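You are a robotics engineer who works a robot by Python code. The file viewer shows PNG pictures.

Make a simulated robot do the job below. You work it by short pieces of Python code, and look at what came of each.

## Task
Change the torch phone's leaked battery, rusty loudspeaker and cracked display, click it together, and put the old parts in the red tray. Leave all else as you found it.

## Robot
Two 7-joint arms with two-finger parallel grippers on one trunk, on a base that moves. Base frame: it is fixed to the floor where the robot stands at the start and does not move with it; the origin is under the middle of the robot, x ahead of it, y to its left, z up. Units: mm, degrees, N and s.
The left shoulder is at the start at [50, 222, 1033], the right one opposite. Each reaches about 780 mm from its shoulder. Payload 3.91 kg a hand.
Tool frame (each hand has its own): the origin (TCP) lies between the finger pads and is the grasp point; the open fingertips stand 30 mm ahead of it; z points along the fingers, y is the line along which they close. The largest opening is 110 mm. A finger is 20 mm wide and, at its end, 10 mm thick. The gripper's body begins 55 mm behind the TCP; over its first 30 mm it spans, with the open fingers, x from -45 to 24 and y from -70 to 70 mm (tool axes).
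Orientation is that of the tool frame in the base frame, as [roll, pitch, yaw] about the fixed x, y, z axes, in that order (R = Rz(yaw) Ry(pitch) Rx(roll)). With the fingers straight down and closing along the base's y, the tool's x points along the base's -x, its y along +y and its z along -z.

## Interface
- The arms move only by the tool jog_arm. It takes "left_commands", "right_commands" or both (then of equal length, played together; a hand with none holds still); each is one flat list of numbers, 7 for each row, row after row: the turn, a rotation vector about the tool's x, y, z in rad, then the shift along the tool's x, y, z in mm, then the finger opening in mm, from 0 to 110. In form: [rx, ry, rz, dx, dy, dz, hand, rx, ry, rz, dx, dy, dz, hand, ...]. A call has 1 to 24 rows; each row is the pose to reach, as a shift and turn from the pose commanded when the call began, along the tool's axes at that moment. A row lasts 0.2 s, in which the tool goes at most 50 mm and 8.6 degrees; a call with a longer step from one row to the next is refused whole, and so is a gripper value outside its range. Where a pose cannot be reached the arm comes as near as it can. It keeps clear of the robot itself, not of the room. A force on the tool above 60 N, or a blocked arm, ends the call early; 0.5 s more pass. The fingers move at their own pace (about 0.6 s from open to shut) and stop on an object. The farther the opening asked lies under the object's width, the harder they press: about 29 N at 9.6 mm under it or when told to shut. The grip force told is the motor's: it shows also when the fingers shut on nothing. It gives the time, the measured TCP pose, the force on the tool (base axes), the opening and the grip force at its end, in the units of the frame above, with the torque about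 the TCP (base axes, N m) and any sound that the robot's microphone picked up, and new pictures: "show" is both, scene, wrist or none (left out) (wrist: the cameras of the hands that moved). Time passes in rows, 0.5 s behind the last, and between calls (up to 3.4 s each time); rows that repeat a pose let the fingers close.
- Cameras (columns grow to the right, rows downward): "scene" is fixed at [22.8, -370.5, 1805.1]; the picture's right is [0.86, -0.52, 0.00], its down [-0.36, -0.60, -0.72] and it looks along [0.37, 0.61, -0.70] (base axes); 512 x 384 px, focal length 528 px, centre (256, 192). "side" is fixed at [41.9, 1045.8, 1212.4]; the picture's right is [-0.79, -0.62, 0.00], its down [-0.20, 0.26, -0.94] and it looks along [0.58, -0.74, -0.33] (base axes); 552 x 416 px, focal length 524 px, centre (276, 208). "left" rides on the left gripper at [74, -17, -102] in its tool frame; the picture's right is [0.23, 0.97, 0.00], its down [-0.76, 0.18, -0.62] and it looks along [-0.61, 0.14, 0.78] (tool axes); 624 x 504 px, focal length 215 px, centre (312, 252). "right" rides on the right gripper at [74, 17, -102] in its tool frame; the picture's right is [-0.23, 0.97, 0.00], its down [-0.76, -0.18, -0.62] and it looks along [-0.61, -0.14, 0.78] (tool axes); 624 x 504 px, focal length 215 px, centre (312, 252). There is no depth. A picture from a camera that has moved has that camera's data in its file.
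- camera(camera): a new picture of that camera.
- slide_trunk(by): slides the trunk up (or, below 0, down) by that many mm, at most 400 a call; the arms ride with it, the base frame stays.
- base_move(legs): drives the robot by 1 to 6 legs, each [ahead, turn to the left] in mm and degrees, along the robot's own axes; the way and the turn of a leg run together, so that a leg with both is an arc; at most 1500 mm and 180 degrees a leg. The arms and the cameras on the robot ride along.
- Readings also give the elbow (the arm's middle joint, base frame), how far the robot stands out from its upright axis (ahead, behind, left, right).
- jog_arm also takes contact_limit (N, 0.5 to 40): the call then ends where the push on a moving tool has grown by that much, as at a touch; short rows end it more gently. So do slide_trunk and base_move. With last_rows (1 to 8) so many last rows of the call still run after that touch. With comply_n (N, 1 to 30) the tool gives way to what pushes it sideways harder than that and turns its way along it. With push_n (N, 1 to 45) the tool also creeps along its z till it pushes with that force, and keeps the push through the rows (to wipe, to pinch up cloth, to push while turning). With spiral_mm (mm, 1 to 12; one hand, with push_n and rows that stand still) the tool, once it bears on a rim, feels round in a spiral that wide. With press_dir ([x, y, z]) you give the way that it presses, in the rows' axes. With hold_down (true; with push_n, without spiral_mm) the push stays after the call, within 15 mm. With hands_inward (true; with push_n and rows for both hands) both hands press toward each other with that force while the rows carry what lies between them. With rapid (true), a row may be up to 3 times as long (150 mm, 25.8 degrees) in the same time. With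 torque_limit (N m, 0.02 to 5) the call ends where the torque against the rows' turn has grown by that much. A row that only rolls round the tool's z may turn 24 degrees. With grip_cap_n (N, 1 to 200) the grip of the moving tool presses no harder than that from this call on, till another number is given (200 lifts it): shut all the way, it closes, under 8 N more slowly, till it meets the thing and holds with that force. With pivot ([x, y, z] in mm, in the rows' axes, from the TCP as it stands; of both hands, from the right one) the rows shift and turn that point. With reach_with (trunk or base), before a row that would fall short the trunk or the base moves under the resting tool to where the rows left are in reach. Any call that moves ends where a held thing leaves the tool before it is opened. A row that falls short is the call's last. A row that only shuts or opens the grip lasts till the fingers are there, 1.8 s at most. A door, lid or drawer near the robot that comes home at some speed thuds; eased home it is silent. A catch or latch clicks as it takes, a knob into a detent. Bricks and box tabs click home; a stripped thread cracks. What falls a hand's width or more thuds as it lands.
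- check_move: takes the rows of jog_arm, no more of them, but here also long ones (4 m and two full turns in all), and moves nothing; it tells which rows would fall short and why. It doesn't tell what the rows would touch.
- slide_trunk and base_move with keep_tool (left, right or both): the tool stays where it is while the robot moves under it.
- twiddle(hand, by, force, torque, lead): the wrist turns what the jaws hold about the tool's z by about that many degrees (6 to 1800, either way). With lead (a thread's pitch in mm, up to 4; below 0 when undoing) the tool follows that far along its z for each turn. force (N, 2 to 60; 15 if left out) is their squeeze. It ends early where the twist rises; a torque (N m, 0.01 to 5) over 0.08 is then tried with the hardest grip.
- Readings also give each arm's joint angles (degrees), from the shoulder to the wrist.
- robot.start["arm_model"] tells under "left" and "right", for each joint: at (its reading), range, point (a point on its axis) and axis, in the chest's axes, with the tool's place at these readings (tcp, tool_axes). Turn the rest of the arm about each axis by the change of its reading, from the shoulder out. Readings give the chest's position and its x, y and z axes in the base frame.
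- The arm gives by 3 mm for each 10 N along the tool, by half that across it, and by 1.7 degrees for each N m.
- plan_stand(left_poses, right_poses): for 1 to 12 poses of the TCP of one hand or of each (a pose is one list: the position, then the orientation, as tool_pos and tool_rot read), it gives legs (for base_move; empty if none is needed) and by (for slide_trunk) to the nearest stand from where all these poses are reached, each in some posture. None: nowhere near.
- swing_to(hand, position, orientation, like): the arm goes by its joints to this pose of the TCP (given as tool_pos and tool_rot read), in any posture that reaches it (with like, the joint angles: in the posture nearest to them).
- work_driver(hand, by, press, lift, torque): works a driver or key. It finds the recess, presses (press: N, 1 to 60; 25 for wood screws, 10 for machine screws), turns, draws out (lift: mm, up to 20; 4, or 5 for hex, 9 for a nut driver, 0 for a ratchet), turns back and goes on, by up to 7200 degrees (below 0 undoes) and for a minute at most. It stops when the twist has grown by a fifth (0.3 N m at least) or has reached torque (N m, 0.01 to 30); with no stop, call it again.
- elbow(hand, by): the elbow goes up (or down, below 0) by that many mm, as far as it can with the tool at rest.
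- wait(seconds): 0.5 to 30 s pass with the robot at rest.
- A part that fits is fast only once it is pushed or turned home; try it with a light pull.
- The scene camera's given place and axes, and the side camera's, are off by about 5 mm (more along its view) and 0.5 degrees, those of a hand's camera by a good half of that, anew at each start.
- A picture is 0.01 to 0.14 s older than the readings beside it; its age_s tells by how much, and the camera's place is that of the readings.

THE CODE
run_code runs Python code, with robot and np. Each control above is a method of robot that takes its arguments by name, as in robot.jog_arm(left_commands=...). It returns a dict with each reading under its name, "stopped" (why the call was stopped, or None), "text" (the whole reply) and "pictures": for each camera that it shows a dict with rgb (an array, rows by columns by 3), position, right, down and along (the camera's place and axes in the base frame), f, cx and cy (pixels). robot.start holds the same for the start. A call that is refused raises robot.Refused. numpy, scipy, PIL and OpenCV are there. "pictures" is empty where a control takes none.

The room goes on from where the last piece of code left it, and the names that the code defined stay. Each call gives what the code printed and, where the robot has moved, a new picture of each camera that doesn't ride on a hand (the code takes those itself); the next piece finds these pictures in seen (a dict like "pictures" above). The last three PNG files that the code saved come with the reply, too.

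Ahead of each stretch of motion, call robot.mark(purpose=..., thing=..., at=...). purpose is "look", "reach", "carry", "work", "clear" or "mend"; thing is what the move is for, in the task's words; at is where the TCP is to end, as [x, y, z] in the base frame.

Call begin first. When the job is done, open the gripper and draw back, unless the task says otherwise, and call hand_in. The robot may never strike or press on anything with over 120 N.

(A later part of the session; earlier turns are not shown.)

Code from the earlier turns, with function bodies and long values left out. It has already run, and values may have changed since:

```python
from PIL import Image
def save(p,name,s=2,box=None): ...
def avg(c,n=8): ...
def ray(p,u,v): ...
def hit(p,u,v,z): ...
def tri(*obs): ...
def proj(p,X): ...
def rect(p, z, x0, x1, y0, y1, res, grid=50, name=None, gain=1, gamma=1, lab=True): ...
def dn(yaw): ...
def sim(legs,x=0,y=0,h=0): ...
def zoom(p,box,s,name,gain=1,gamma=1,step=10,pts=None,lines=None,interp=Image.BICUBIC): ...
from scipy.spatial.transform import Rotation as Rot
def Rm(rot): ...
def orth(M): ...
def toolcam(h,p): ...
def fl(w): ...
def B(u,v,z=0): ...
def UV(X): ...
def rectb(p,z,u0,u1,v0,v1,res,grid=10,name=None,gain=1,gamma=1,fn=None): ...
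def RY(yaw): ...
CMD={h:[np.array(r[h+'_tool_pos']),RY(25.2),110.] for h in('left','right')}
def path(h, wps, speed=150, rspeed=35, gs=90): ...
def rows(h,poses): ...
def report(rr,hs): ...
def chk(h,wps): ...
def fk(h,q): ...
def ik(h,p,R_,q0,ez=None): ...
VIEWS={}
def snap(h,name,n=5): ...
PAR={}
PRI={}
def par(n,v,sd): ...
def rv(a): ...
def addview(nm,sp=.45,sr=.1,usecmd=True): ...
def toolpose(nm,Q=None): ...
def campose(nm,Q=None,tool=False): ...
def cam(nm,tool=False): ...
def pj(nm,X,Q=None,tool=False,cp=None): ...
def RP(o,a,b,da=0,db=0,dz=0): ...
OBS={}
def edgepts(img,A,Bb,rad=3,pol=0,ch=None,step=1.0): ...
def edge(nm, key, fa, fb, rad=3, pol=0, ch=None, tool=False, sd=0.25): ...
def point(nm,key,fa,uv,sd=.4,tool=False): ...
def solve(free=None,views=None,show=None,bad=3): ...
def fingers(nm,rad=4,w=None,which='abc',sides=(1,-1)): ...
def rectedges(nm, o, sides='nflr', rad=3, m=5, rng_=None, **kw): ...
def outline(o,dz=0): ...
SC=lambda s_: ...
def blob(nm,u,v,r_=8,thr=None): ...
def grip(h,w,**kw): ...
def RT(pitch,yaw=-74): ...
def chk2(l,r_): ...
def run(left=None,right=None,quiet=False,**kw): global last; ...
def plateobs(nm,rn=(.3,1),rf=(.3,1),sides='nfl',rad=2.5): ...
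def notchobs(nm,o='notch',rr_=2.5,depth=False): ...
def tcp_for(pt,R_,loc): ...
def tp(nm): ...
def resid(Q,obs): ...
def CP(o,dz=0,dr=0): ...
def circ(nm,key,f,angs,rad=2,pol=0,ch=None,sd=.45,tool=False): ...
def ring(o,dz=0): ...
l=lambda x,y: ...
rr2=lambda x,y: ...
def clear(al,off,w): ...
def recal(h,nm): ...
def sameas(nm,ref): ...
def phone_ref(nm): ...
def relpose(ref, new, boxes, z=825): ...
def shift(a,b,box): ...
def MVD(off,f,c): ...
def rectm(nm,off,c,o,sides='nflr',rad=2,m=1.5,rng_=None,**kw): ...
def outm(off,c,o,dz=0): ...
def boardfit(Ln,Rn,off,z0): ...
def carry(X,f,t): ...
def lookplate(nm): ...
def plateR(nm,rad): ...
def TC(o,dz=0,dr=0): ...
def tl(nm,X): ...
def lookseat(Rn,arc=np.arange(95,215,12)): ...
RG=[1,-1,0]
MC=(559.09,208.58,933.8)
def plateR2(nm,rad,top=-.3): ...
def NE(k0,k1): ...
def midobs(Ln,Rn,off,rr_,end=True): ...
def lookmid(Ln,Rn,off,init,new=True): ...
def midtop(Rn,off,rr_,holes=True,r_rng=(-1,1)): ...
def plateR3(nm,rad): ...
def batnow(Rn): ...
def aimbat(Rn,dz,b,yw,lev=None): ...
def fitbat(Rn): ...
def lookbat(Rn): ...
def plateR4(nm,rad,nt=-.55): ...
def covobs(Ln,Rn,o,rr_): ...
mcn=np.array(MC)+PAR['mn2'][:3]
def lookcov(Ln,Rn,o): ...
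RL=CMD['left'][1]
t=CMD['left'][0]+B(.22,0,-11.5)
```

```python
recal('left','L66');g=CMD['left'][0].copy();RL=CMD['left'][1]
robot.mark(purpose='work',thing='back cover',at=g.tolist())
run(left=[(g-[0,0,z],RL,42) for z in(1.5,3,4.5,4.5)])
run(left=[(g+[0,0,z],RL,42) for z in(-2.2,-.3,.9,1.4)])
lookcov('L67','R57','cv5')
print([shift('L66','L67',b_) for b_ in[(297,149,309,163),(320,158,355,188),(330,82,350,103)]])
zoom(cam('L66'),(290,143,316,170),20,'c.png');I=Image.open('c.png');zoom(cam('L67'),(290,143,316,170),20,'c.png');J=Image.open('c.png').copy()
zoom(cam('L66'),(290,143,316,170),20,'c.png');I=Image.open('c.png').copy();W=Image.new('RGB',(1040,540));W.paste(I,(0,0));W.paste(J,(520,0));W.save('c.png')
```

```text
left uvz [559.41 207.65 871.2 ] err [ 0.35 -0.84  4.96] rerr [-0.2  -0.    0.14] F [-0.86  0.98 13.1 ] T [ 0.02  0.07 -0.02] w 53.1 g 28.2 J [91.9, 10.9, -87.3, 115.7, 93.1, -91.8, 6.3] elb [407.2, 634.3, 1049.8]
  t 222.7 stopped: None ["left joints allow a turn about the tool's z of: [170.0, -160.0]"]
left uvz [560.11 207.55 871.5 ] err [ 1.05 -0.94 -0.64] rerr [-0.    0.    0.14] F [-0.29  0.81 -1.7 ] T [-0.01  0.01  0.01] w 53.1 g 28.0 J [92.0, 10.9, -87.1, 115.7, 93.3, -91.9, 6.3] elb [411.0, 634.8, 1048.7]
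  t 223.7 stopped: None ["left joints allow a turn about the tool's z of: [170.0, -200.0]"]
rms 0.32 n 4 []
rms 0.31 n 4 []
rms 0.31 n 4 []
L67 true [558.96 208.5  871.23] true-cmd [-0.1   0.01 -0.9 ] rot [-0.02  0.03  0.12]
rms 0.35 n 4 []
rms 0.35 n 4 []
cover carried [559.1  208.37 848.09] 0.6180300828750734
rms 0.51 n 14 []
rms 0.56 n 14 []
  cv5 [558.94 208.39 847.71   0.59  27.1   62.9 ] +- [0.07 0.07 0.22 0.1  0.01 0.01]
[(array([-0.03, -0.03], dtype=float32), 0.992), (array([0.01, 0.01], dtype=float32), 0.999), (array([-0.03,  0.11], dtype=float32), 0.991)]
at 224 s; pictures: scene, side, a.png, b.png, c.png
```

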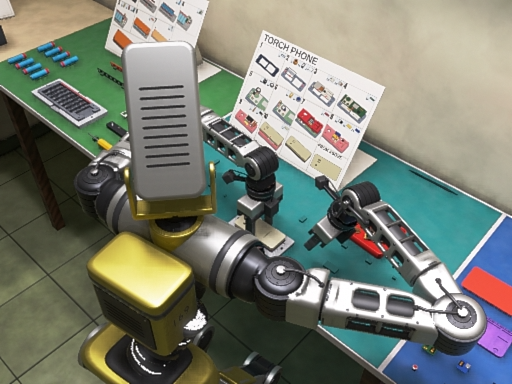

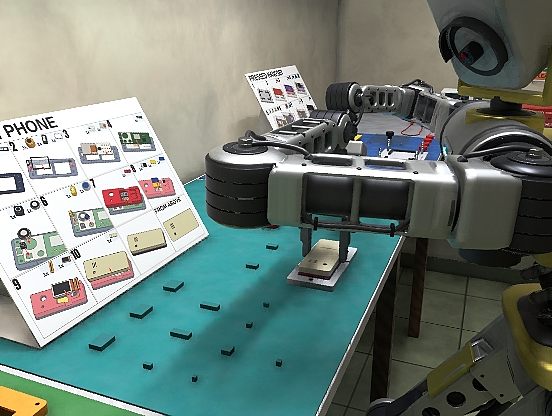

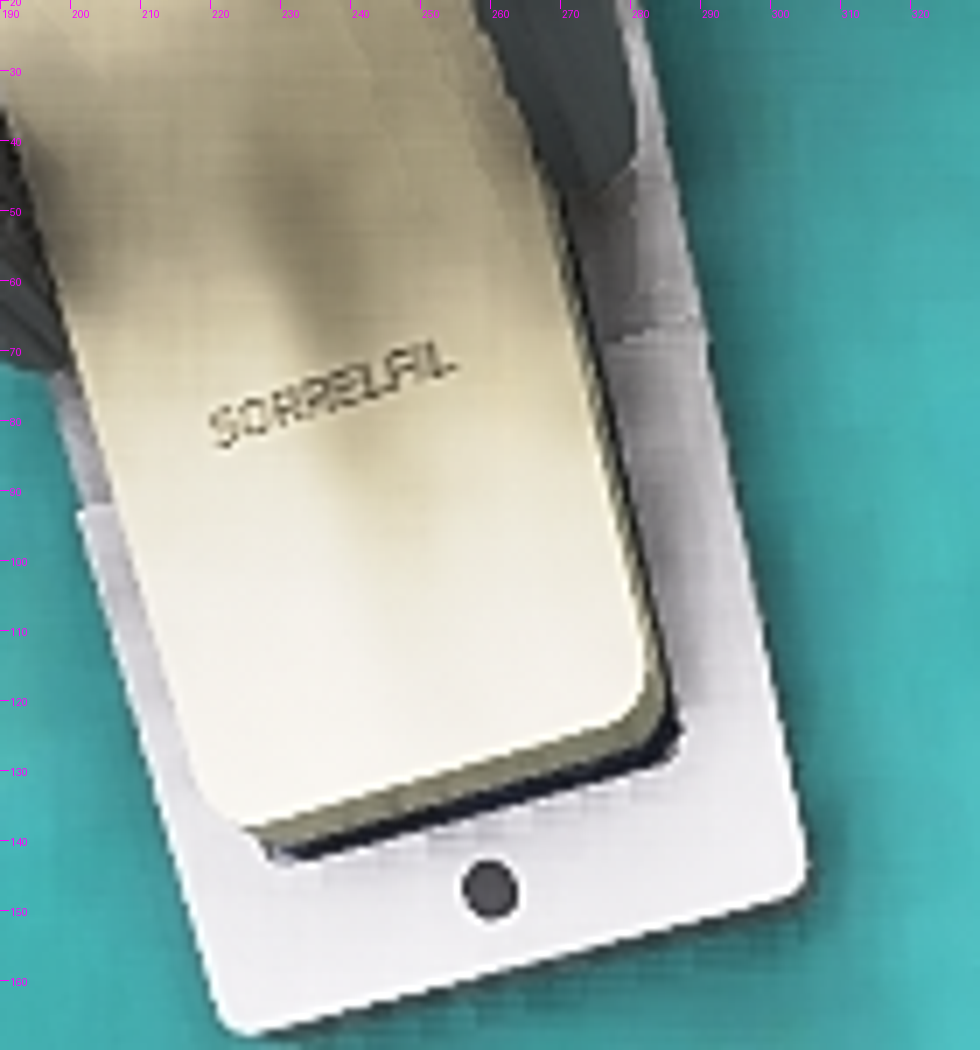

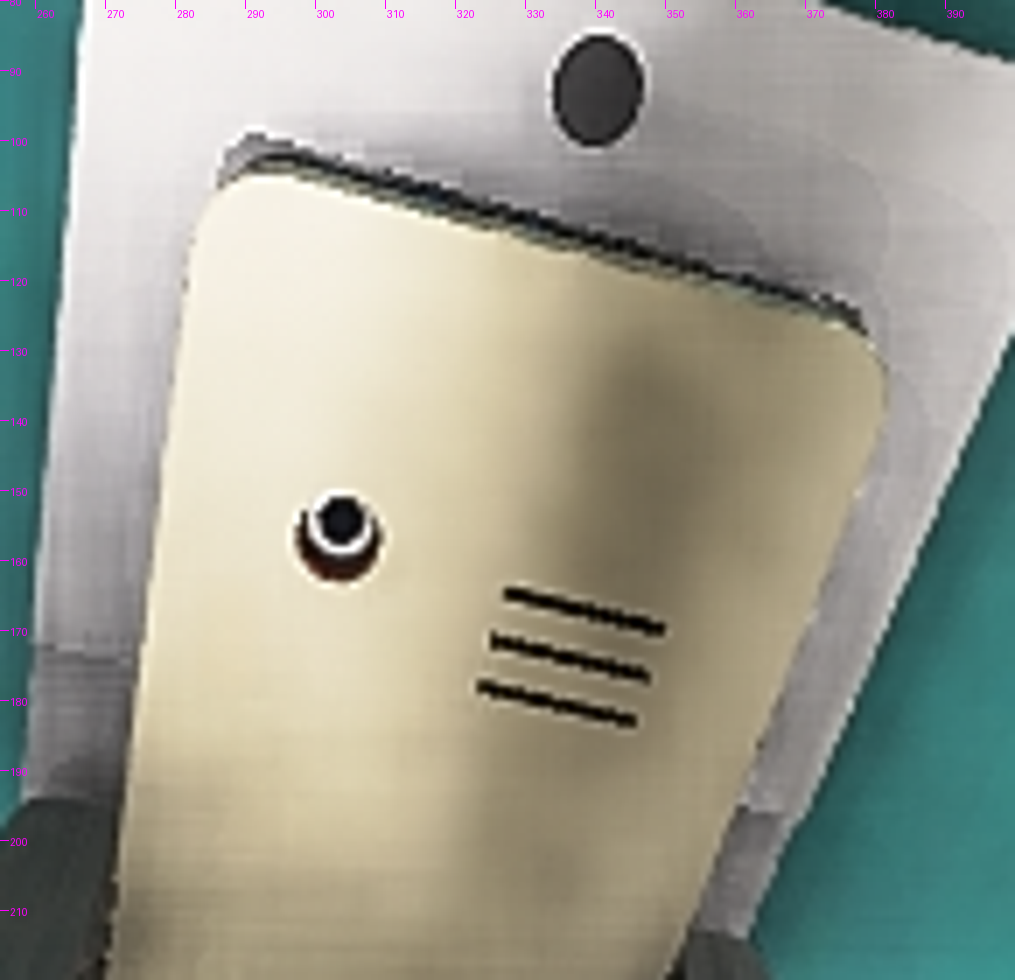

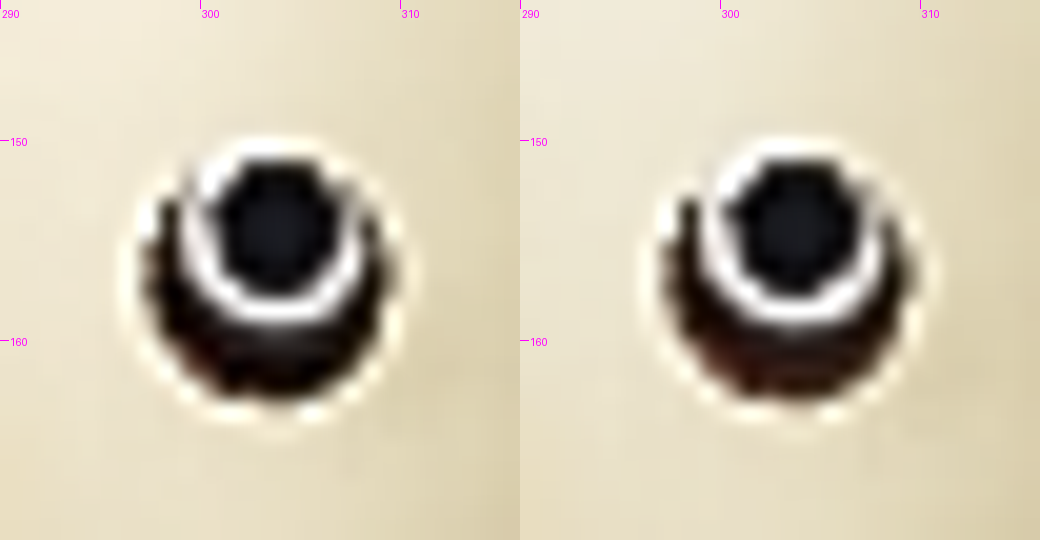

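```python
g0=g-[0,0,.2];end=B(550,265,970)
robot.mark(purpose='clear',thing='torch phone',at=end.tolist())
run(left=[(g+[0,0,.5],RL,42),(g0,RL,42),(g0,RL,52),(g0,RL,61),(g0,RL,64)],quiet=True)
pl=path('left',[(g0+[0,0,25],None,68),(end,-74,80)],speed=110)
txt=robot.check_move(left_commands=rows('left',pl))['text'];print(txt);assert 'every row is in reach' in txt
run(left=pl)
snap('left','L68');snap('right','R58')
s6=avg('side',8);s7=avg('scene',8)
W=Image.new('RGB',(1200,1300))
def Z(p,box,s):
    zoom(p,box,s,'t.png',gamma=.9,step=0);return Image.open('t.png').copy()
W.paste(Z(VIEWS['D0'],(280,230,360,300),7.5),(0,0));W.paste(Z(s6,(280,230,360,300),7.5),(600,0))
W.paste(Z(s7,(330,195,420,265),6.6),(0,530));W.paste(Z(s6,(222,185,312,240),6.6),(600,530))
W=W.crop((0,0,1200,1000));W.save('a.png')
zoom(VIEWS['L68'],(0,0,624,504),2,'b.png',step=0);zoom(VIEWS['R58'],(0,0,624,504),2,'c.png',step=0)
```

```text
every row is in reach
left uvz [550.04 264.22 971.2 ] err [ 0.04 -0.78  1.2 ] rerr [-0.1  0.1  0.1] F [ 0.41 -0.01  1.5 ] T [-0.01 -0.02 -0.02] w 80.4 g 0.0 J [102.8, 21.7, -76.5, 119.2, 109.7, -99.6, 1.6] elb [364.3, 675.4, 1104.6]
  t 226.8 stopped: None ["left joints allow a turn about the tool's z of: [170.0, -210.0]"]
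at 227 s; pictures: scene, side, a.png, b.png, c.png
```

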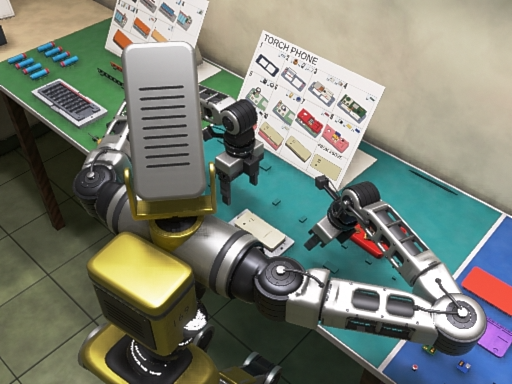

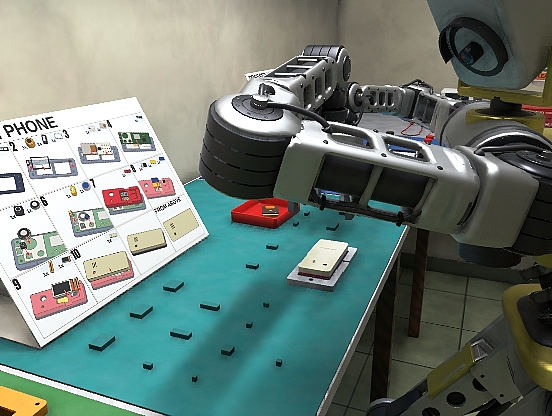

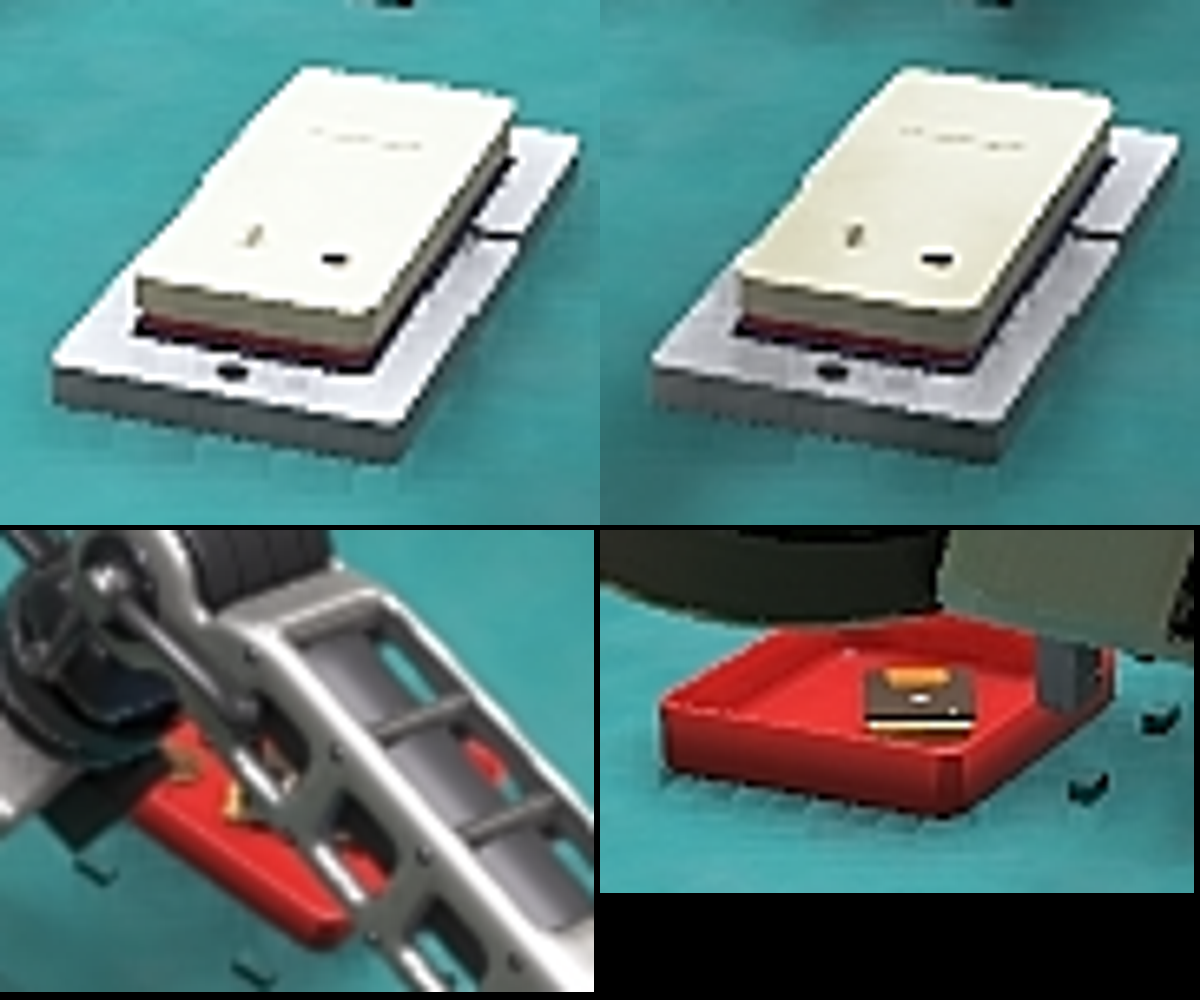

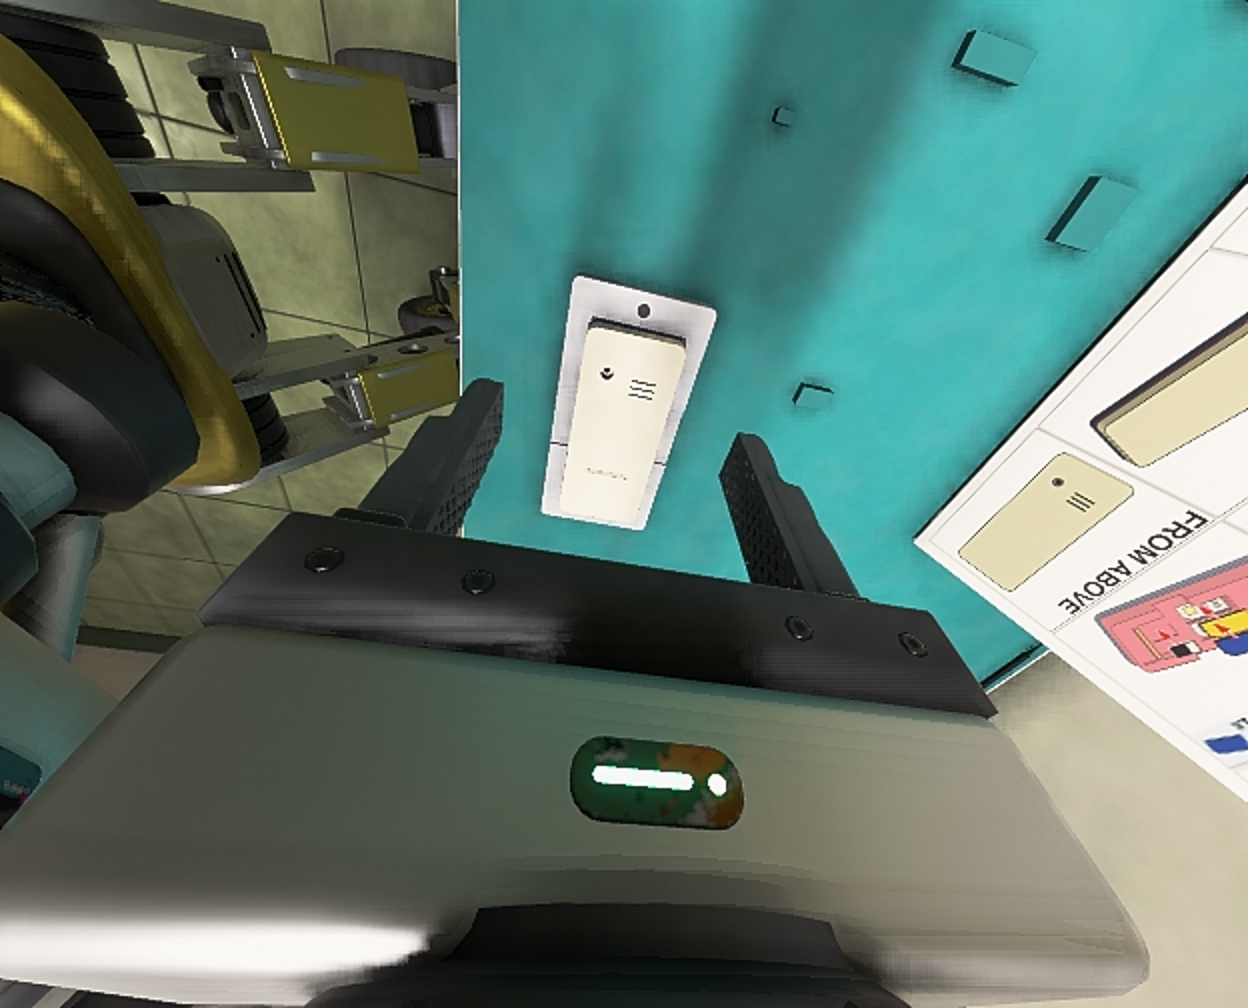

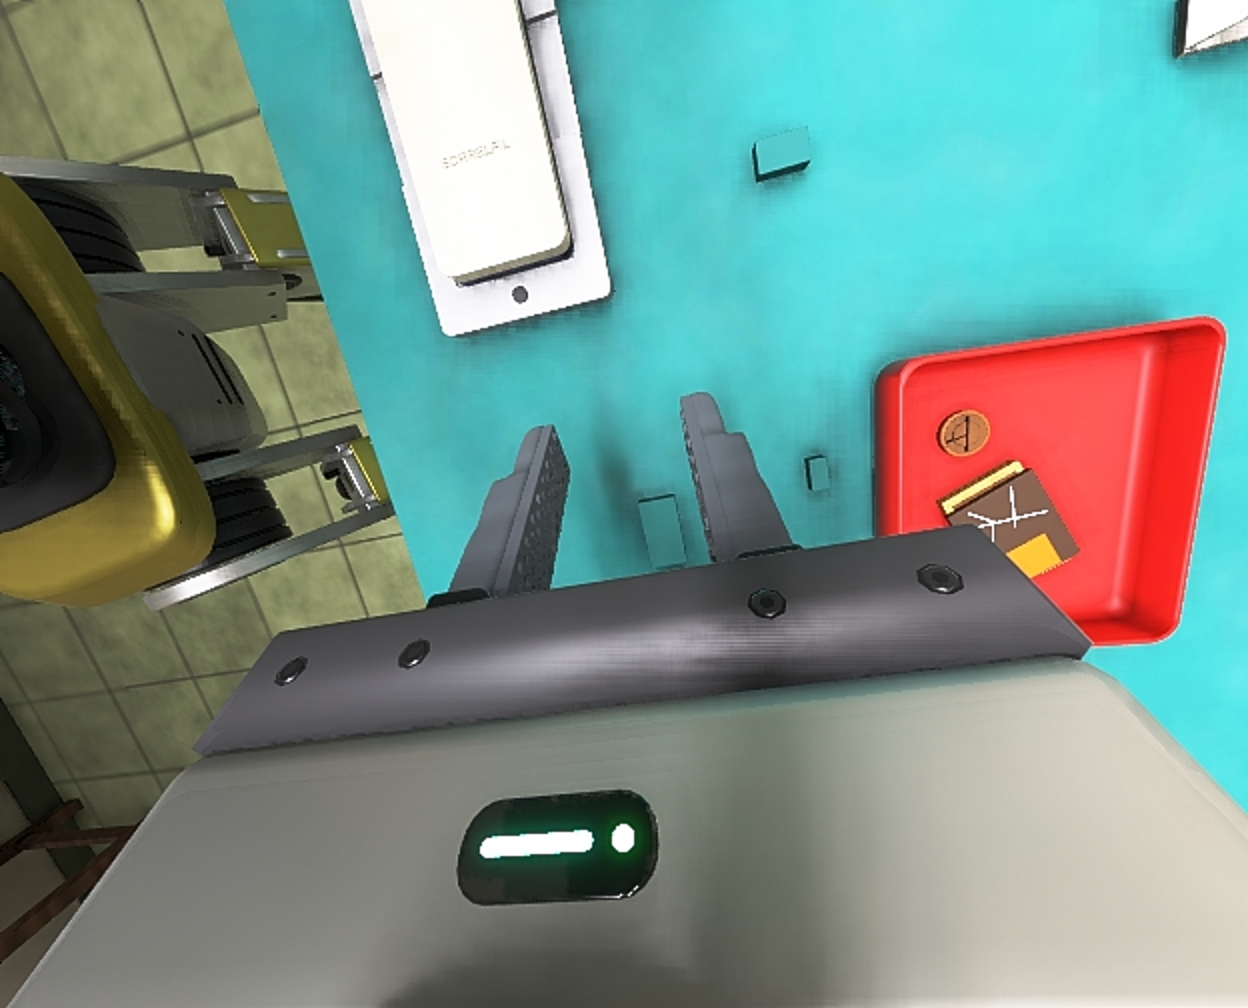

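```python
W=Image.new('RGB',(1024,1536))
W.paste(Image.fromarray(np.asarray(VIEWS['S0']['rgb'],np.uint8)).resize((1024,768),Image.BICUBIC),(0,0));W.paste(Image.fromarray(np.asarray(s7['rgb'],np.uint8)).resize((1024,768),Image.BICUBIC),(0,768));W.save('a.png')
```

```text
at 227 s; pictures: a.png
```

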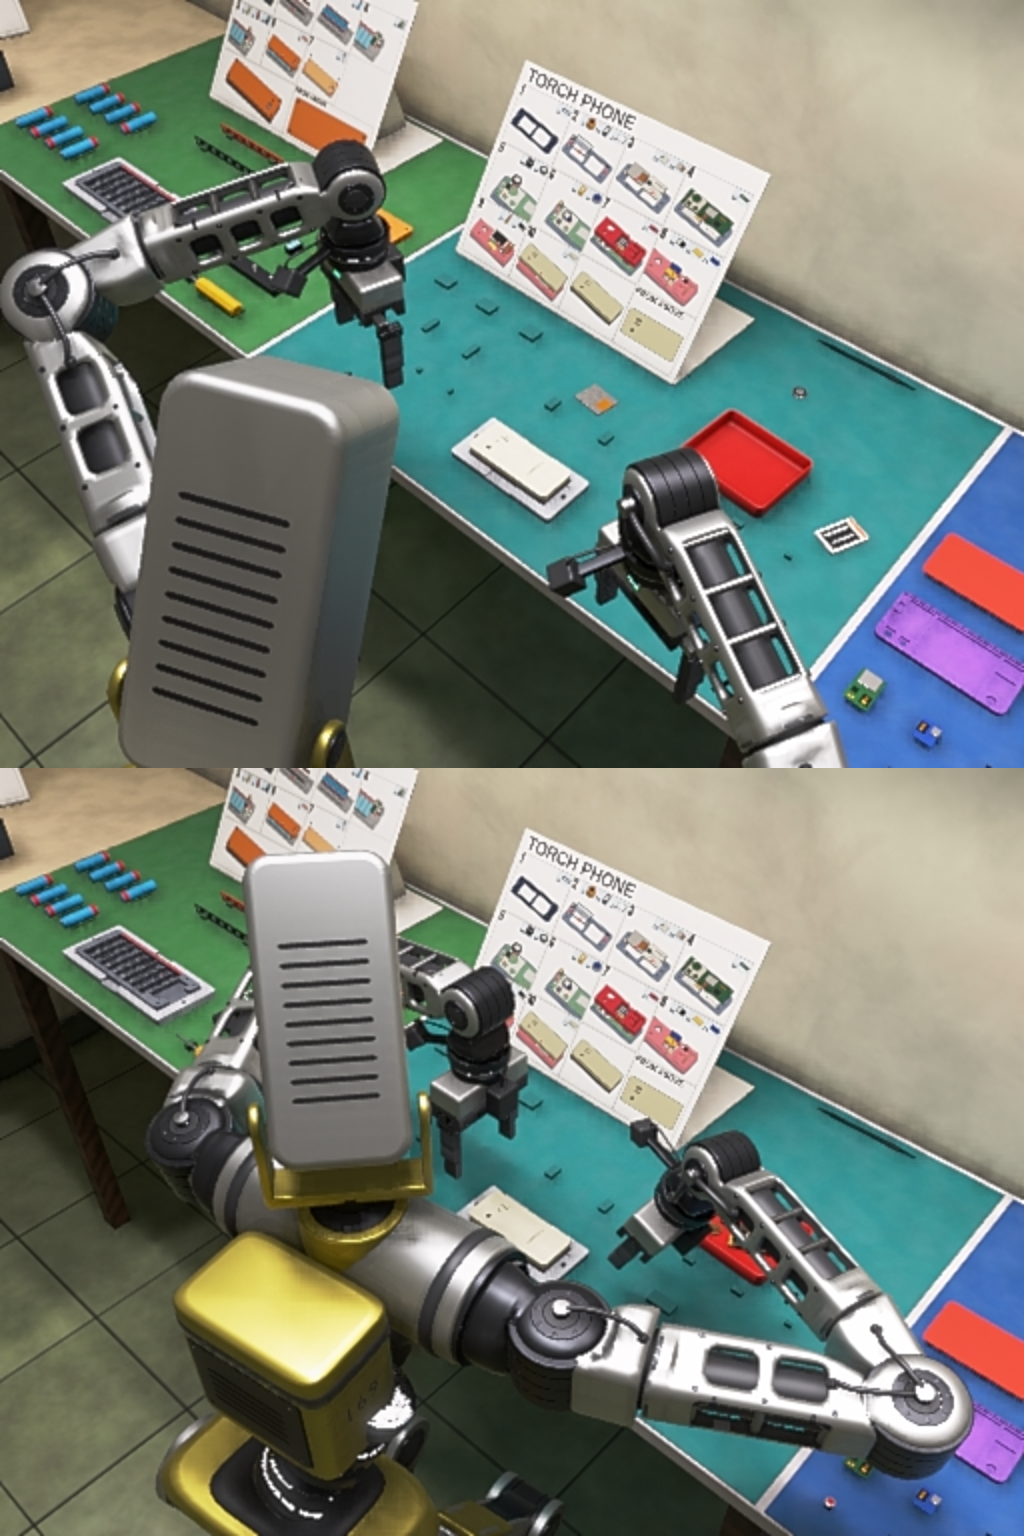

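Request:
hand_in()

```text
Handed in.
```

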